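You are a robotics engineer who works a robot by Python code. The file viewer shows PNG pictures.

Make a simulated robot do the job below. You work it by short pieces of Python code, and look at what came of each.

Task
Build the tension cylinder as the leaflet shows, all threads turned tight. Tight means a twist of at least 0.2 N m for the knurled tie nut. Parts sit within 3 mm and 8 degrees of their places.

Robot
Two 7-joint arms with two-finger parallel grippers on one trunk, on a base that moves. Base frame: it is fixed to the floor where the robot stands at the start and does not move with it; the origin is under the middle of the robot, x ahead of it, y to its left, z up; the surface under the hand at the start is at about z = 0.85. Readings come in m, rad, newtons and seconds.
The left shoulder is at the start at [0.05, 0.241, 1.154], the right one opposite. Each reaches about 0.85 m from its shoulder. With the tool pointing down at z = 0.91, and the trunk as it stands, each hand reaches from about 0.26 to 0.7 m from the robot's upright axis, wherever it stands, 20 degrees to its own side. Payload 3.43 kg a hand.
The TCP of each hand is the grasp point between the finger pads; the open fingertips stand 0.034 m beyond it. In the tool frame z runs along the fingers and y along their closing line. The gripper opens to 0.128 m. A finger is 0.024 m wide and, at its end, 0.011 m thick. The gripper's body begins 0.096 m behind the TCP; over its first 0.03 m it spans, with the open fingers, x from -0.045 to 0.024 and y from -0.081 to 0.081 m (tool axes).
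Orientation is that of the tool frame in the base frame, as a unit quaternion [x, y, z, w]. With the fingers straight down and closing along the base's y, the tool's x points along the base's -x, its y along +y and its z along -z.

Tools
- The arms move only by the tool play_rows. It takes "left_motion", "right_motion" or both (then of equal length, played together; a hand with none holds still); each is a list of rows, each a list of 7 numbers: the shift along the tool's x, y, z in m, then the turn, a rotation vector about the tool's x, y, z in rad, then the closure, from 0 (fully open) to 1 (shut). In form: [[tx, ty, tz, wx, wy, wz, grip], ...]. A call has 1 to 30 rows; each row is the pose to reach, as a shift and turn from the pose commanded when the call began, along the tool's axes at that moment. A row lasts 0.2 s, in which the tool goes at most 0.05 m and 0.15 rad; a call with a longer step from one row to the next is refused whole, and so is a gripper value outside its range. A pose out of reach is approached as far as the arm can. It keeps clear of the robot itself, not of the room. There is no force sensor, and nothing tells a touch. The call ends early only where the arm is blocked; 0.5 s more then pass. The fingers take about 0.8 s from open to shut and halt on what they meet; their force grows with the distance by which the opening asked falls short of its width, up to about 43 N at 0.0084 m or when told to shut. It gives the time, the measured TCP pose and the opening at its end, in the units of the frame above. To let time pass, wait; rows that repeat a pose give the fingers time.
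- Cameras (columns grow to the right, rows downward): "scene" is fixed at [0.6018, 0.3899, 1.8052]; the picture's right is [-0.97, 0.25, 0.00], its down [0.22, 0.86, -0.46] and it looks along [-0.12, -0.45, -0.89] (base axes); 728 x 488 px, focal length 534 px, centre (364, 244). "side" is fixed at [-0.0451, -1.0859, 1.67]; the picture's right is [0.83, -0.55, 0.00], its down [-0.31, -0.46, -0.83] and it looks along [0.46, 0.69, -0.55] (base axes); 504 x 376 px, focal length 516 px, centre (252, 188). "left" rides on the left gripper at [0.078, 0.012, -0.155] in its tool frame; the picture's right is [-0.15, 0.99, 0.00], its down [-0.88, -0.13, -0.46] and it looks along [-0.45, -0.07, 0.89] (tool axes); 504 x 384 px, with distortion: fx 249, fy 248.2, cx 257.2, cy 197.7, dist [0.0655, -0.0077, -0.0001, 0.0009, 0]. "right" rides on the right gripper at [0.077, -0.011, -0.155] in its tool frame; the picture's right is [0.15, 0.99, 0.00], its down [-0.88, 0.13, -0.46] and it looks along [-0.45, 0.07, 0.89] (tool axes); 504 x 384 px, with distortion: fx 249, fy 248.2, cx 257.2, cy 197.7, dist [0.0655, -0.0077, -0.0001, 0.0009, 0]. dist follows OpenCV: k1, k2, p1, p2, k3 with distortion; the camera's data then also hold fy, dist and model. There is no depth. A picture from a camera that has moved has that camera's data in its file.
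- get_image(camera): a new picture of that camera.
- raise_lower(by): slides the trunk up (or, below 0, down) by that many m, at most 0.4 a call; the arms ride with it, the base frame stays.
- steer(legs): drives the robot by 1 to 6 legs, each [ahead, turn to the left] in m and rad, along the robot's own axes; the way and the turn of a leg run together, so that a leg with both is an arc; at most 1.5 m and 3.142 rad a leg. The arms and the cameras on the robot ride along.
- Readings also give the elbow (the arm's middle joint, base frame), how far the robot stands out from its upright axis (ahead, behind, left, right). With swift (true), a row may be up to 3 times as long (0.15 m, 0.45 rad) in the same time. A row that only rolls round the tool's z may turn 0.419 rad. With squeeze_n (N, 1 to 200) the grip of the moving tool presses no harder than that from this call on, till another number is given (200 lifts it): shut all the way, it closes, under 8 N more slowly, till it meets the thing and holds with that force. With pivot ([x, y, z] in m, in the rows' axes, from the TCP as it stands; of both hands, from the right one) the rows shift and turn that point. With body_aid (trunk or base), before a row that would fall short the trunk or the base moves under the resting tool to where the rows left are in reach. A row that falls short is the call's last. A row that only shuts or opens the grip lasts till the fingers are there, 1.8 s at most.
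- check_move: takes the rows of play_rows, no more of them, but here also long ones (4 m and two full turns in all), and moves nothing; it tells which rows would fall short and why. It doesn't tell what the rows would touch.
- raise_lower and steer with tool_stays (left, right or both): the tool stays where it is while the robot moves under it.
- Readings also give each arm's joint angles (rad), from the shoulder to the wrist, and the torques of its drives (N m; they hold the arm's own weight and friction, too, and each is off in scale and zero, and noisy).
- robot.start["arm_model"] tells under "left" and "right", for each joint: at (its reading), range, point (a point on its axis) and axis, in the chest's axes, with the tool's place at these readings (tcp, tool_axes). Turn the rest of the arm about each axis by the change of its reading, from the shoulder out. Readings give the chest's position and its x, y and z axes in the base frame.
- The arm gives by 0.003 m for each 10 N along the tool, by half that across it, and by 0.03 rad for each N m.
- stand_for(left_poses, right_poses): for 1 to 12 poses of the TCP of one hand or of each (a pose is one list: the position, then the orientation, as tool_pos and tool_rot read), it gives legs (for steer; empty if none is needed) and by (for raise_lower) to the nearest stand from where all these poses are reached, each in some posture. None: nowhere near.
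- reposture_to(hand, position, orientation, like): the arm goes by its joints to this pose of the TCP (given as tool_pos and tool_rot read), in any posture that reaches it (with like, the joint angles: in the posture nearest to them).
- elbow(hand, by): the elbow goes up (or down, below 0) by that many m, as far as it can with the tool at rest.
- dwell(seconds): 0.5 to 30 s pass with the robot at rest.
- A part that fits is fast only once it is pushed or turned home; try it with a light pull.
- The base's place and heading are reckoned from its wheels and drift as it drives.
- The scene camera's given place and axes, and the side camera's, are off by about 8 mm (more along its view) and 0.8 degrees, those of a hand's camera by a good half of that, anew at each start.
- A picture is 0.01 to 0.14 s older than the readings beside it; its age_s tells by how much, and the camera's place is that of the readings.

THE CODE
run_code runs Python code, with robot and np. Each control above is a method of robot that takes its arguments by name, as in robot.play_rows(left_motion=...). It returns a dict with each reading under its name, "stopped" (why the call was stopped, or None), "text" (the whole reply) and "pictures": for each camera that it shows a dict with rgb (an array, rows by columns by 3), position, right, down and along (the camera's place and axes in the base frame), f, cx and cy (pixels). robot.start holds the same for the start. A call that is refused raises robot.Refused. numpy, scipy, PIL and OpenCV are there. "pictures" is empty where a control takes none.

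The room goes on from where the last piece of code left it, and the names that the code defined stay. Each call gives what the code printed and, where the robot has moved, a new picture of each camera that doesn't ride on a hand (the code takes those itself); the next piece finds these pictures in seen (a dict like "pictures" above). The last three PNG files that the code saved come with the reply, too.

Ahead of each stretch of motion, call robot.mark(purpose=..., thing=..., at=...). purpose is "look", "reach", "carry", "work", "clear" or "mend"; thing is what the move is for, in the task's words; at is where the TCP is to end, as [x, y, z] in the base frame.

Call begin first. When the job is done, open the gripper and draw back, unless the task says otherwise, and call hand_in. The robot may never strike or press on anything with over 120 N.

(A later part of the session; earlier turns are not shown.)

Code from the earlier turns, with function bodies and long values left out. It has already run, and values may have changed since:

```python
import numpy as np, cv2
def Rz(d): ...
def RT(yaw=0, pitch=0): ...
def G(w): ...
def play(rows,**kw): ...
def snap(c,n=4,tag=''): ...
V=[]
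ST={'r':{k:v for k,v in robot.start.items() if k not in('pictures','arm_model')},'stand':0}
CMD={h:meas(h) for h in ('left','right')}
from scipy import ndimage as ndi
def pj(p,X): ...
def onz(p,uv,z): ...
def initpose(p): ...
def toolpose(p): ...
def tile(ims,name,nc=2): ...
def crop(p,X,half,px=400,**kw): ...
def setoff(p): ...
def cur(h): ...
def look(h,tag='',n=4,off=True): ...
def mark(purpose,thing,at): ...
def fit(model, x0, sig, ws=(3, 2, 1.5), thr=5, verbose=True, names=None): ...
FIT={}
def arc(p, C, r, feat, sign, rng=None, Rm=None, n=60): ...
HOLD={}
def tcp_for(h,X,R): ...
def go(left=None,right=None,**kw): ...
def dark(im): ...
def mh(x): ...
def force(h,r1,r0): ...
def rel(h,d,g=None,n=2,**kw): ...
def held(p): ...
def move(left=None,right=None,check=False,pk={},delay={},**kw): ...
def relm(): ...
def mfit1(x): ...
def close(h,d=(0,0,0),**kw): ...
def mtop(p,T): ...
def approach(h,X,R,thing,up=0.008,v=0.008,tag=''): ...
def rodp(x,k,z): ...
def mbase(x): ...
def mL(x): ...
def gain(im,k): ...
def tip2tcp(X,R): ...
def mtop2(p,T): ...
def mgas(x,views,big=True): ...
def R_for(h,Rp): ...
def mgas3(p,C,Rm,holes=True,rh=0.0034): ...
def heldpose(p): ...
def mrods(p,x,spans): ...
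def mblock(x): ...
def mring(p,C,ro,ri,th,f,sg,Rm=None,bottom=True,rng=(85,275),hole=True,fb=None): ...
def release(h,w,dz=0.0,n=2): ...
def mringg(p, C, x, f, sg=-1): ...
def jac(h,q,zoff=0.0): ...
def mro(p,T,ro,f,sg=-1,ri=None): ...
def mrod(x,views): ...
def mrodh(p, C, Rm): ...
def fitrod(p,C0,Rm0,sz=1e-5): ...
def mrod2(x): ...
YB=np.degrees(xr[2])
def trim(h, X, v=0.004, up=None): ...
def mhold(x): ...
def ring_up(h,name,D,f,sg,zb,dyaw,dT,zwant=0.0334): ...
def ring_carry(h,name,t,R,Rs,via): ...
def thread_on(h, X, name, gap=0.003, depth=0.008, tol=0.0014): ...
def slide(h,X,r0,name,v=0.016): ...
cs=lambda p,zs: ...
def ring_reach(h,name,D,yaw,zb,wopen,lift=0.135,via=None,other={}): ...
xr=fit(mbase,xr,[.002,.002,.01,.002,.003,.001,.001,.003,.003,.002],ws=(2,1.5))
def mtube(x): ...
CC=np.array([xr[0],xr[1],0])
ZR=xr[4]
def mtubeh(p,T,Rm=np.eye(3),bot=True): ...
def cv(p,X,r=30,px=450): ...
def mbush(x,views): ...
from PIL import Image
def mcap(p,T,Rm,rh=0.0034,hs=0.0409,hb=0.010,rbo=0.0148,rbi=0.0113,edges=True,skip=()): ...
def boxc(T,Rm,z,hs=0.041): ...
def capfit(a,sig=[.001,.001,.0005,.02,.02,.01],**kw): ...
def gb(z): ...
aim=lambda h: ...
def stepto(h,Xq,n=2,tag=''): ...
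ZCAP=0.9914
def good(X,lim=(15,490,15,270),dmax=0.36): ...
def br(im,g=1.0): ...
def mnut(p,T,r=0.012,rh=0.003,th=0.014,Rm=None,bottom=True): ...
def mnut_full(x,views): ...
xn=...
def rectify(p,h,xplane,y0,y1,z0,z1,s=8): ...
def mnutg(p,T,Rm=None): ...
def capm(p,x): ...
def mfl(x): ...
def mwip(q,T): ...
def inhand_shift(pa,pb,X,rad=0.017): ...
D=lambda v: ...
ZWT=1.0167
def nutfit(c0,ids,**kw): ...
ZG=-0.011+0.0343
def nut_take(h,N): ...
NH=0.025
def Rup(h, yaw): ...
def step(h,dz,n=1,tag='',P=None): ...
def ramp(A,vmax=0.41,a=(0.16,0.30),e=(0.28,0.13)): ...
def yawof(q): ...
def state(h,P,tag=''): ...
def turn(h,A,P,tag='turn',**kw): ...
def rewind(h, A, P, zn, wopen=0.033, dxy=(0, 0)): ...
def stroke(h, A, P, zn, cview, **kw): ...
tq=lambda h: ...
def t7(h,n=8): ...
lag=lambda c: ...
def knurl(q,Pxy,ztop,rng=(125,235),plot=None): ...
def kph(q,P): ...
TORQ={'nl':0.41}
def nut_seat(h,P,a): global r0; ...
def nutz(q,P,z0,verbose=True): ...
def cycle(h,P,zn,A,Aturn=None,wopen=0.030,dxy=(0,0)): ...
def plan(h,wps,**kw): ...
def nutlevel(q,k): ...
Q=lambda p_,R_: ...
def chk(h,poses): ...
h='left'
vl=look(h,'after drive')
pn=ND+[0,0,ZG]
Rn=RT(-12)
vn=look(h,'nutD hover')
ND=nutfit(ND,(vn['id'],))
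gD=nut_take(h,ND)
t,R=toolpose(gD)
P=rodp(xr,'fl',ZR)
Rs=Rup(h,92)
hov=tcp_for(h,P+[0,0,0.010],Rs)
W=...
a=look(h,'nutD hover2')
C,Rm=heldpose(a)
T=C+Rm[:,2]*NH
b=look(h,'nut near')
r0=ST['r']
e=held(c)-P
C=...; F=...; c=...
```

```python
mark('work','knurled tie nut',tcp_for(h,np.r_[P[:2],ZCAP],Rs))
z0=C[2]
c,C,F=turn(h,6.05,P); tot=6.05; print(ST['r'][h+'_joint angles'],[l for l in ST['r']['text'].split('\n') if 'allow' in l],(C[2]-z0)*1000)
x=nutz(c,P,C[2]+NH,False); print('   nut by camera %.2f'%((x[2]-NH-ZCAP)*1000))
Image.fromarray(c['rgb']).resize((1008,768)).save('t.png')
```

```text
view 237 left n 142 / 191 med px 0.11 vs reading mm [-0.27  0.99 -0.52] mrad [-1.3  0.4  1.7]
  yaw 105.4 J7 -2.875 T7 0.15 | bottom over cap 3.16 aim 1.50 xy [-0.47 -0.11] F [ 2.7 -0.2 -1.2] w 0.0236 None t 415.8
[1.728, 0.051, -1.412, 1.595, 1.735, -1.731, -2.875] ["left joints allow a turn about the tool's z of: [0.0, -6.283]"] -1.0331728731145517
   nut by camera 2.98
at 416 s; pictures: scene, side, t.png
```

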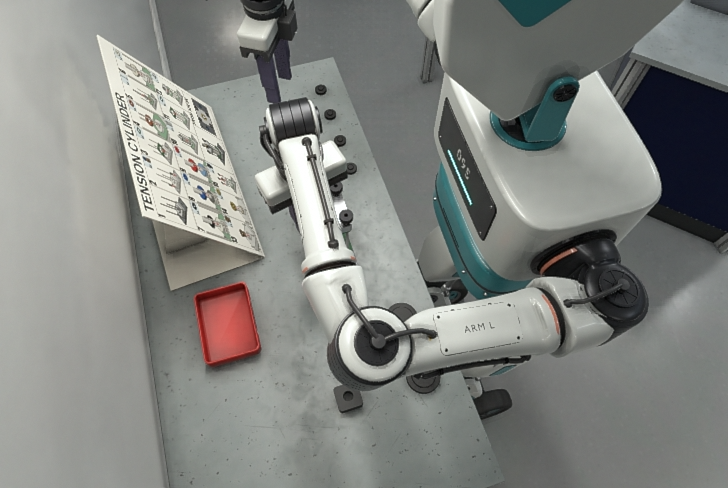

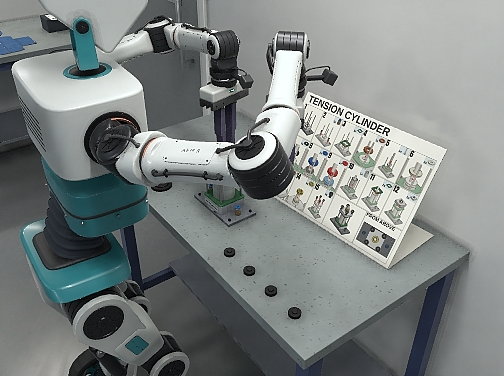

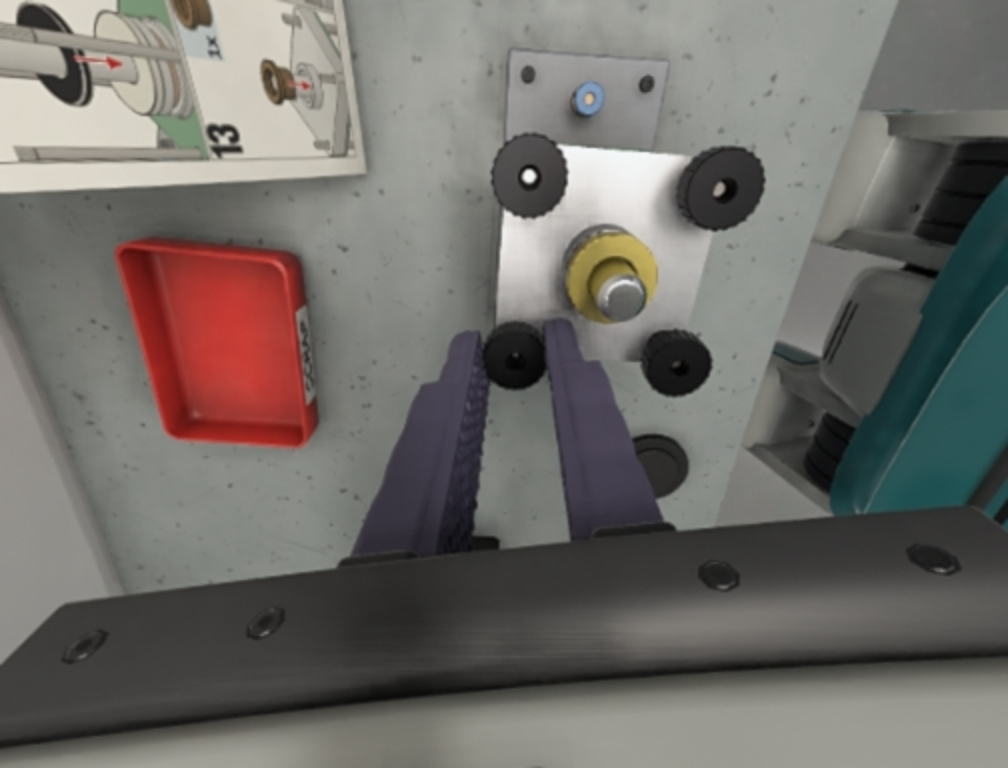

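```python
def rewind(h,A,P,zn,wopen=0.033,dxy=(0,0),w0=0.029):
    Rc_=CMD[h][1]; D=lambda v:[float(q) for q in Rc_.T@np.array(v,float)]
    a0=aim(h); tipz=a0[2]+HOLD[h][0][2]-0.0343; up=max(ZWT+0.004,zn+NH+0.001)-tipz; dn=zn-0.0005-a0[2]; g=G(wopen); g0=G(w0)
    rows=[[0.,0,0,0,0,0,g0],D([0,0,up*0.7])+[0,0,0.,g0],D([0,0,up])+[0,0,-0.08,g0]]
    rows+=[D([0,0,up])+[0,0,float(-0.08+x),g if i else g0] for i,x in enumerate(ramp(-(A-0.08-0.08),a=(0.2,0.33),e=(0.30,0.18)))]
    rows+=[D([dxy[0],dxy[1],(up+dn)/2])+[0,0,-A,g],D([dxy[0],dxy[1],dn])+[0,0,-A,g]]
    txt=robot.check_move(**{h+'_motion':rows})['text']; assert 'every row is in reach' in txt,txt
    play({h:rows}); c,C,F=state(h,P,'rewound'); return c,C,F
zn=ZCAP+0.0032; dxy=np.array([0.0002,0.0001])
for i in range(3):
    c,C,e=cycle(h,P,zn,6.05,wopen=0.033,dxy=tuple(dxy)); tot+=6.05; dxy=-0.35*e; zn-=0.00096
    if tq(h)>0.15 or ST['r']['stopped']: break
print(tot)
```

```text
view 238 left n 132 / 158 med px 0.11 vs reading mm [-0.09 -0.18  0.16] mrad [-1.8 -0.  -0.5]
  yaw 91.9 J7 2.873 T7 0.17 | bottom over cap 3.59 aim 2.70 xy [-0.09  0.77] F [ 0.3 -0.1 -0.5] w 0.0334 None t 420.8
   nut by camera 2.98
view 239 left n 140 / 188 med px 0.12 vs reading mm [-1.02  0.    0.36] mrad [0.1 0.2 0.3]
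  yaw 105.3 J7 -2.876 T7 0.16 | bottom over cap 2.29 aim 3.20 xy [-0.74  0.56] F [ 3.2  0.3 -7.3] w 0.022 None t 425.3
   nut by camera 1.97 knurl (-0.5, 0.08)
view 240 left n 133 / 158 med px 0.11 vs reading mm [-0.51  0.45  0.1 ] mrad [0.  0.  0.7]
  yaw 92.2 J7 2.845 T7 0.18 | bottom over cap 0.50 aim 1.74 xy [-1.37  0.28] F [-0.3 -0.8 -1.5] w 0.0329 None t 430.4
   nut by camera 2.08
view 241 left n 149 / 201 med px 0.13 vs reading mm [ 0.18  0.36 -0.22] mrad [ 0.5 -0.9 -0.5]
  yaw 105.5 J7 -2.878 T7 0.17 | bottom over cap 1.68 aim 2.24 xy [-0.59 -0.21] F [  3.    0.9 -12. ] w 0.0232 None t 435.6
   nut by camera 0.95 knurl (-3.7, 0.062)
view 242 left n 131 / 158 med px 0.10 vs reading mm [-0.97  0.47  0.14] mrad [ 1.3 -0.9 -0.6]
  yaw 92.2 J7 2.812 T7 0.17 | bottom over cap 2.78 aim 0.78 xy [-0.09  0.06] F [-0.9 -0.8 -0.1] w 0.0332 None t 440.7
   nut by camera 0.95
view 243 left n 149 / 198 med px 0.13 vs reading mm [-0.86  0.52  0.42] mrad [ 1.  -0.7  0.2]
  yaw 105.3 J7 -2.887 T7 0.17 | bottom over cap 0.24 aim 1.28 xy [-0.61  0.  ] F [-0.2  1.1 -8.3] w 0.0237 None t 445.1
   nut by camera -0.07 knurl (-5.2, 0.044)
24.2
at 445 s; pictures: scene, side
```

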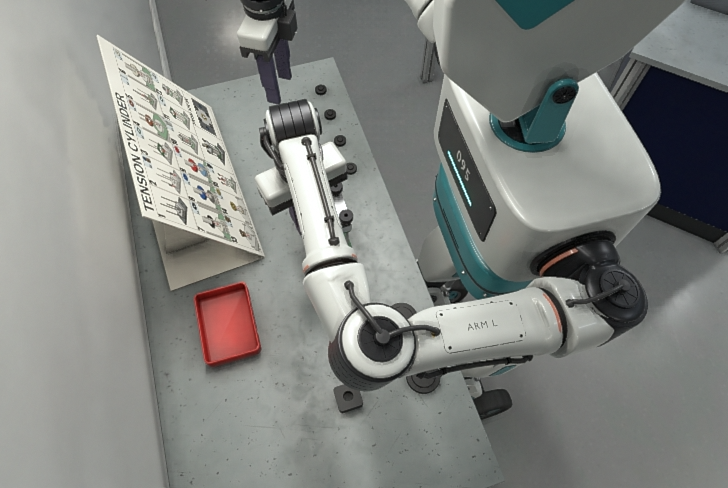

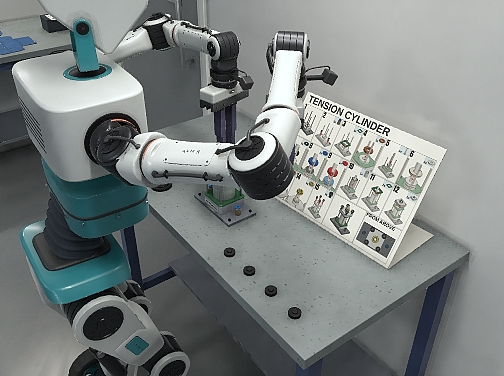

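```python
c,C,e=cycle(h,P,zn,6.1,Aturn=4.8,wopen=0.033,dxy=tuple(dxy)); tot+=4.8; left_=6.1-4.8
print(tot,'torque',tq(h),lag(c))
while tq(h)<0.34 and left_>0.05:
    A=min(0.40 if tq(h)<0.1 else 0.25,left_); c,C,F=turn(h,A,P,a=(0.2,),e=(0.2,)); tot+=A; left_-=A
    x=nutz(c,P,zn+NH,False); print('   tot %.2f torque %.2f nut by camera %.2f'%(tot,tq(h),(x[2]-NH-ZCAP)*1000),lag(c),kph(c,P))
```

```text
view 244 left n 134 / 154 med px 0.12 vs reading mm [-0.85  0.06  0.56] mrad [ 0.8  0.4 -1. ]
  yaw 95.0 J7 2.866 T7 0.24 | bottom over cap -1.62 aim -0.18 xy [ 0.57 -0.38] F [-0.6 -0.5  0.8] w 0.0323 None t 450.8
   nut by camera -0.10
view 245 left n 186 / 240 med px 0.14 vs reading mm [-0.85  0.19  0.63] mrad [-0.5 -0.4  1.9]
  yaw -179.1 J7 -1.581 T7 -0.15 | bottom over cap 0.57 aim 0.32 xy [ 1.21 -0.45] F [ 5.1 -0.1 -6.8] w 0.0222 None t 454.9
   nut by camera 0.73 knurl (2.6, 0.073)
29.0 torque 0.32 [-1.6 -7.8 18.7]
view 246 left n 176 / 227 med px 0.13 vs reading mm [-1.2   0.12 -0.08] mrad [ 0.5 -0.4 -0.9]
  yaw 166.2 J7 -1.833 T7 -0.11 | bottom over cap 0.58 aim 0.32 xy [ 0.49 -0.68] F [ 3.8  0.9 -4.8] w 0.0234 None t 455.7
   tot 29.25 torque 0.28 nut by camera 0.44 [-1.6 -8.5 12.2] (1.8, 0.083)
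view 247 left n 155 / 209 med px 0.13 vs reading mm [-0.97  0.33 -0.29] mrad [ 0.4 -0.5 -0.1]
  yaw 151.4 J7 -2.086 T7 0.09 | bottom over cap 0.59 aim 0.32 xy [ 0.19 -0.78] F [ 2.8 -1.3 -5.4] w 0.0234 None t 456.4
   tot 29.50 torque 0.08 nut by camera 0.09 [-2.1 -6.   4.1] (3.6, 0.046)
view 248 left n 144 / 186 med px 0.14 vs reading mm [-1.45  0.57 -0.29] mrad [-0.8 -0.3 -0.6]
  yaw 129.1 J7 -2.473 T7 -0.21 | bottom over cap 0.62 aim 0.32 xy [ 0.24 -1.32] F [ 3.2 -0.9 -5.3] w 0.023 None t 457.2
   tot 29.90 torque 0.38 nut by camera -0.19 [-3.4 -4.6 14.6] (1.8, 0.07)
at 457 s; pictures: scene, side
```

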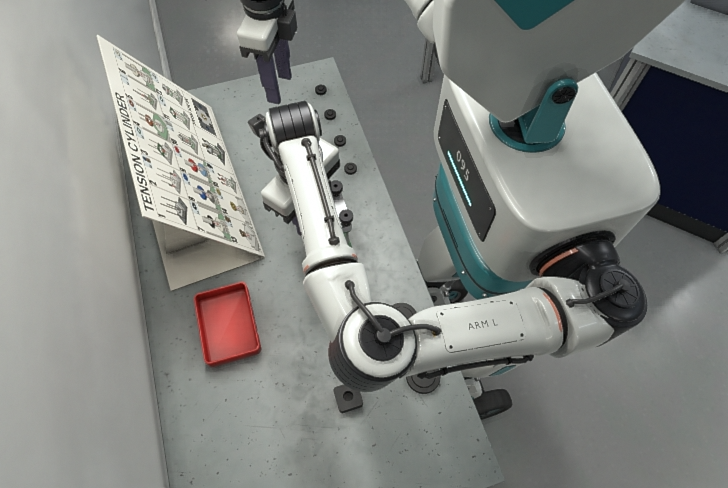

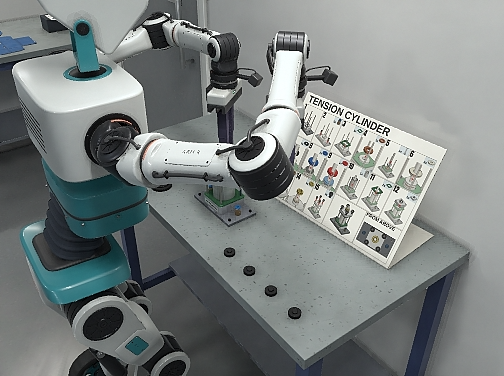

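```python
TORQ['fl']=0.38
fin=np.array([0.53,0.11,1.11]); mark('clear','knurled tie nut',fin)
release(h,0.029); print('free T7',ST['r'][h+'_joint torques'][6])
c=look(h,'nutD released'); x=nutz(c,P,ZCAP+NH,False); print('   nut by camera %.2f'%((x[2]-NH-ZCAP)*1000),kph(c,P))
tl,Rl=cur(h)
go(left=[(tl+[0,0,0.02],Rl,None,0.02),(tl+[0,0.003,0.06],RT(133),G(0.06)),(fin,RT(172))],blend=0.03)
vl=look('left','final'); vr=look('right','final')
ps=snap('side',8); initpose(ps); pc_=snap('scene',8); initpose(pc_)
Tq=np.r_[CC[:2],0.965]
tile([br(crop(vl,Tq,0.11,px=750),0.75),br(crop(vr,Tq,0.11,px=750),0.75),crop(ps,Tq-[0,0,0.02],0.12,px=750),crop(pc_,Tq,0.12,px=750)],'t.png',2)
print(TORQ)
```

```text
open 0.029
free T7 0.21
view 249 left n 145 / 192 med px 0.14 vs reading mm [-0.4  -0.18  0.32] mrad [ 0.3 -1.3 -0.7]
  tool [ 0.5659 -0.0601  1.0369] ypr [128.36   0.1    0.12] off mm [ 0.7  -2.07 -0.68] mrad [-1.4 -0.  -0.1]
   nut by camera -0.27 (1.4, 0.064)
view 250 left n 158 / 223 med px 0.12 vs reading mm [-1.53 -0.24 -0.06] mrad [ 0.5  0.1 -0.7]
  tool [0.531  0.1106 1.1101] ypr [172.    -0.1    0.18] off mm [ 1.67 -1.49 -0.62] mrad [-4.2  2.1 -0.1]
view 251 right n 119 / 140 med px 0.14 vs reading mm [-1.23 -0.27 -0.3 ] mrad [-2.1 -0.9  1. ]
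  tool [ 0.56   -0.32    1.1098] ypr [150.08   0.12   0.07] off mm [ 1.56 -1.25 -0.9 ] mrad [-3.5 -1.9  1.1]
{'nl': 0.41, 'fr': 0.46, 'nr': 0.52, 'fl': 0.38}
at 460 s; pictures: scene, side, t.png
```

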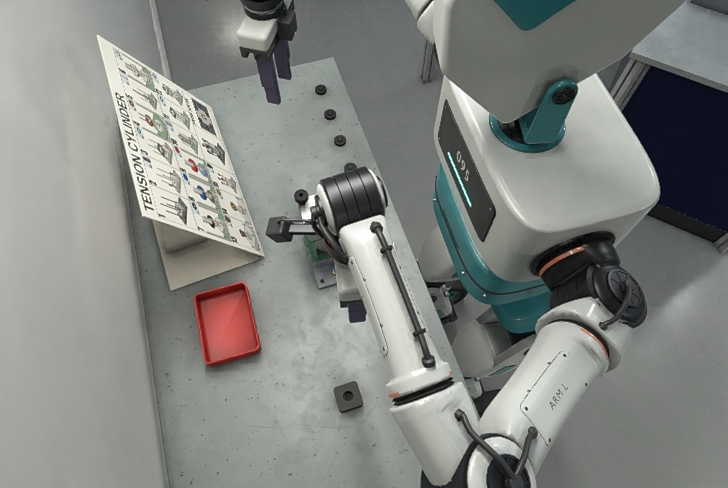

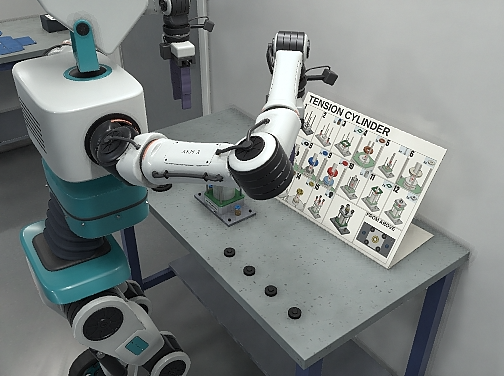

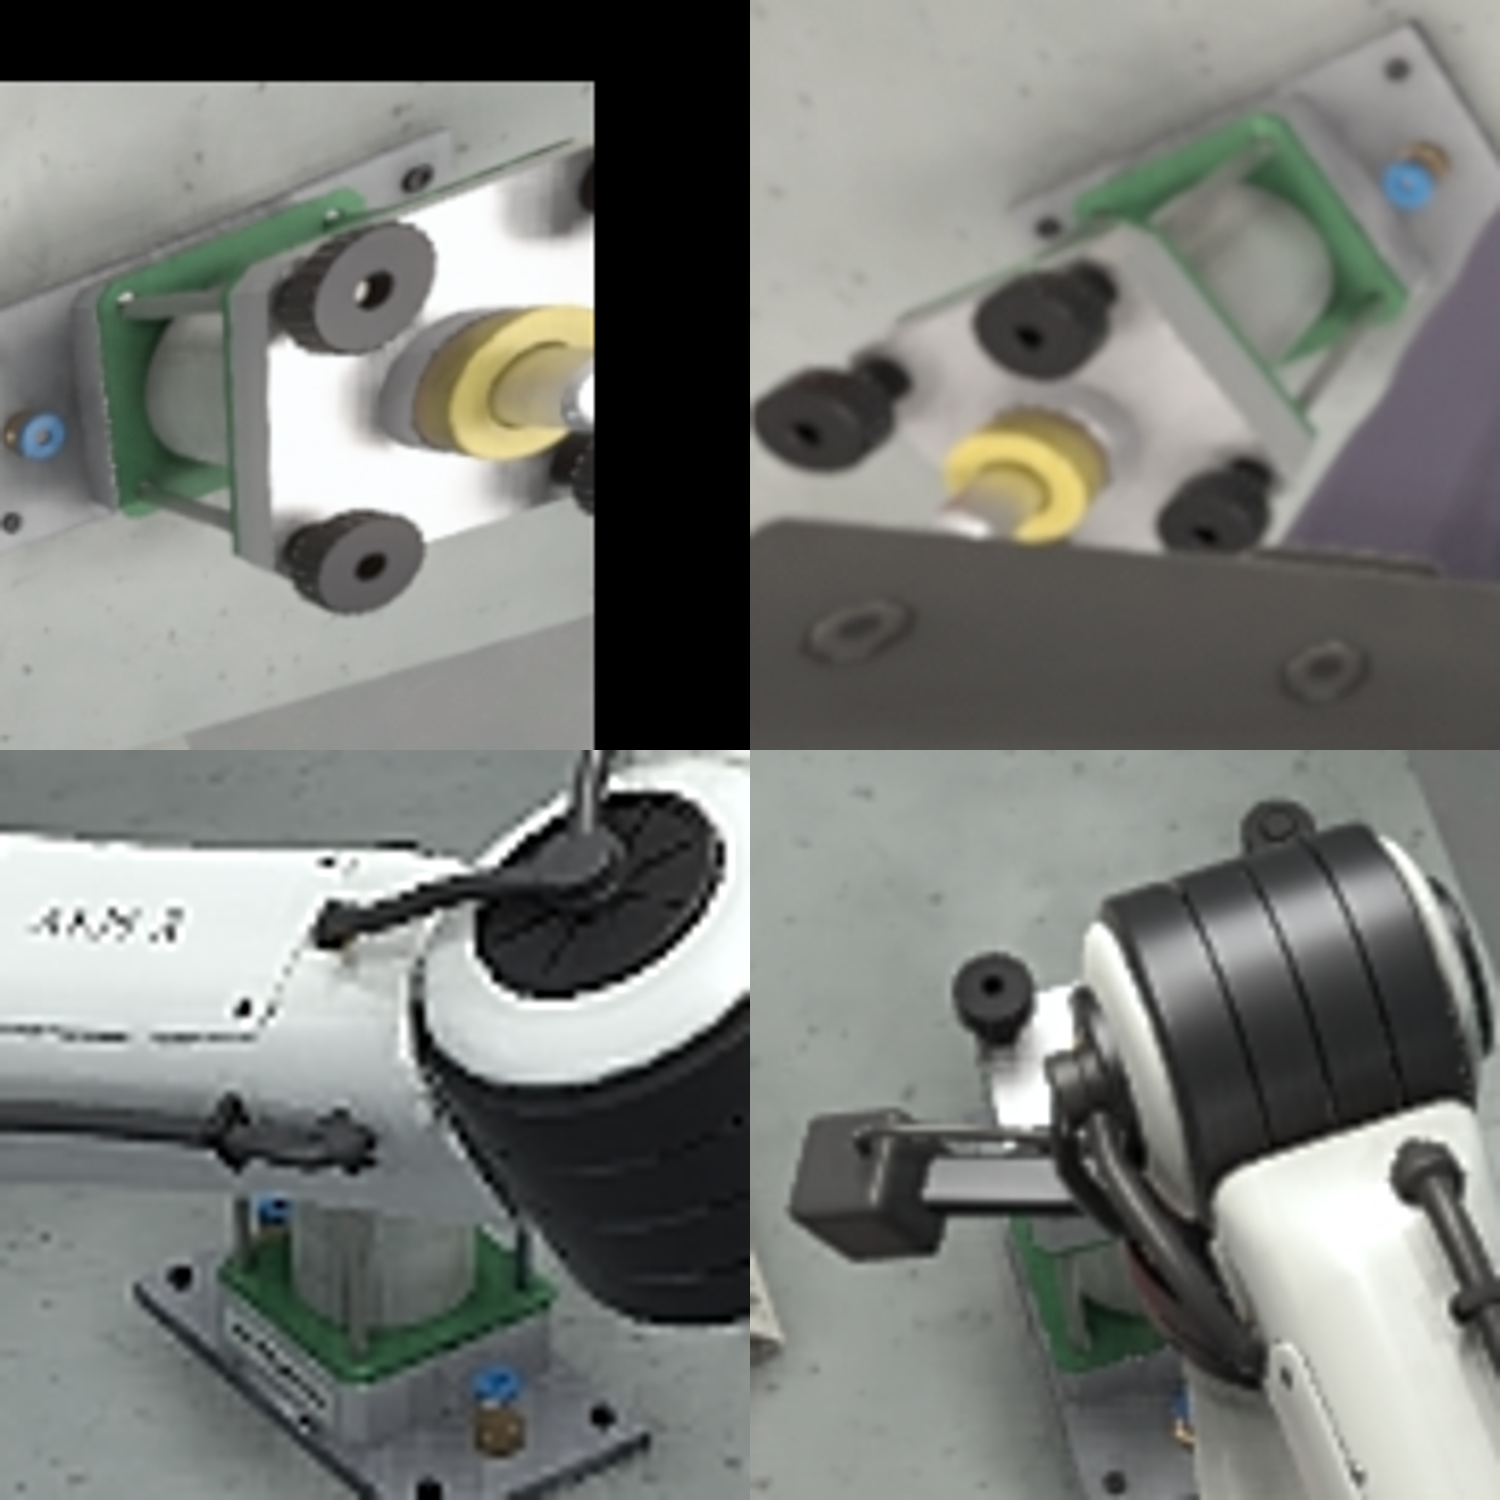

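```python
def level(k,ids):
    Pk=rodp(xr,k,ZR)
    x=fit(lambda x:[arc(V[i],[Pk[0]+x[0],Pk[1]+x[1],x[2]],xn[3],'any',0,(95,265)) for i in ids],[0,0,1.0157],[.001,.001,.002],verbose=False)
    print(k,'xy',np.round(x[:2]*1000,2),'top %.4f +- %.2f mm'%(x[2],FIT['sd'][2]*1000),'foot over cap %.2f'%((x[2]-NH-ZCAP)*1000))
level('nl',(191,194,228,233,237,243,250)); level('fr',(210,214,227,228,251,233,237,243)); level('nr',(227,228,251,233,237,243)); level('fl',(249,250,251))
def face(q,s=14):
    Rb_=Rz(YB); ys=np.arange(0.042,-0.042,-0.001/s); zs=np.arange(0.892,0.860,-0.001/s); Y,Z=np.meshgrid(ys,zs)
    X=CC+np.c_[np.full(Y.size,-0.0412),Y.ravel(),Z.ravel()]@Rb_.T; U=pj(q,X)
    return Image.fromarray(np.clip(np.stack([ndi.map_coordinates(q['rgb'][...,k].astype(float),[U[:,1],U[:,0]],order=3) for k in range(3)],-1),0,255).reshape(*Y.shape,3).astype(np.uint8))
ims=[face(V[i]) for i in (208,207,145,133)]
im=Image.new('RGB',(ims[0].size[0],sum(i.size[1] for i in ims)))
for j,i in enumerate(ims): im.paste(i,(0,j*i.size[1]))
im.resize((im.size[0]*2//3,im.size[1]*2//3)).save('t.png')
print(ST['r']['left_gripper_width'],ST['r']['right_gripper_width'])
```

```text
nl xy [-0.33 -0.25] top 1.0160 +- 0.05 mm foot over cap -0.36
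fr xy [-0.33  0.23] top 1.0160 +- 0.06 mm foot over cap -0.39
nr xy [-0.55  0.13] top 1.0157 +- 0.08 mm foot over cap -0.65
fl xy [-0.43 -0.33] top 1.0163 +- 0.06 mm foot over cap -0.11
0.06 0.0498
at 460 s; pictures: t.png
```

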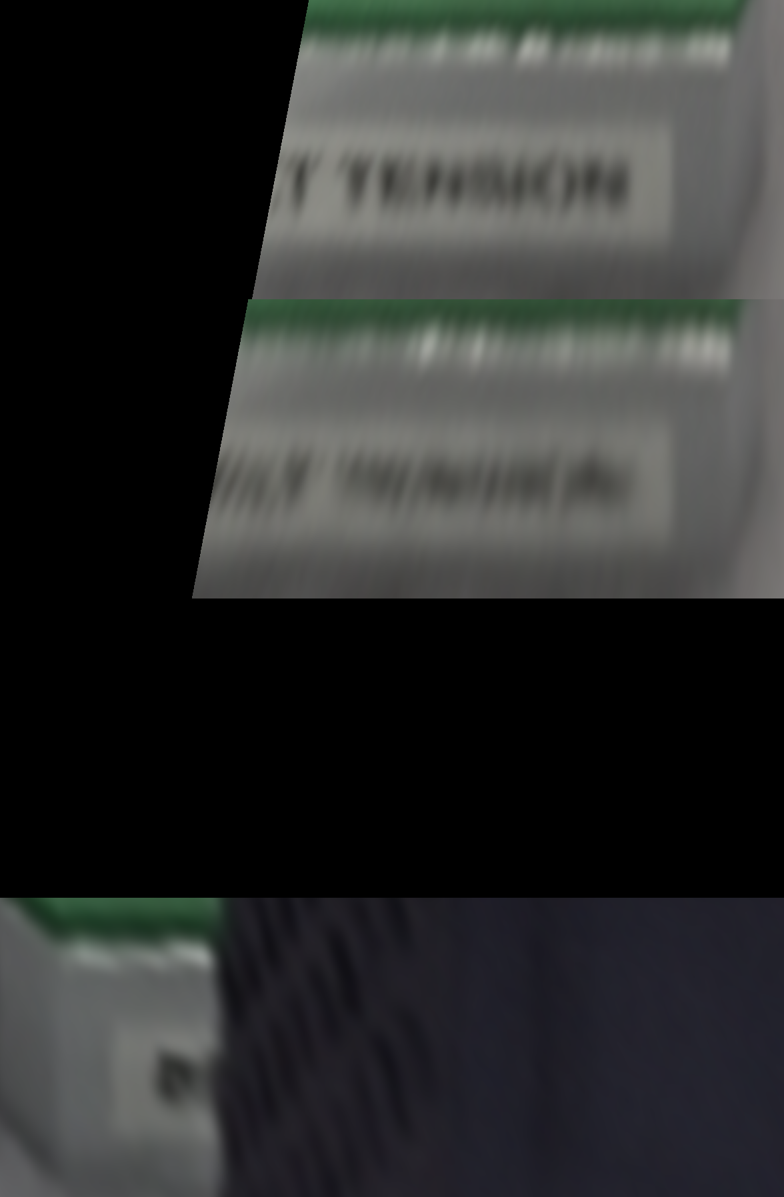

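Request:
hand_in()

```text
Handed in.
```

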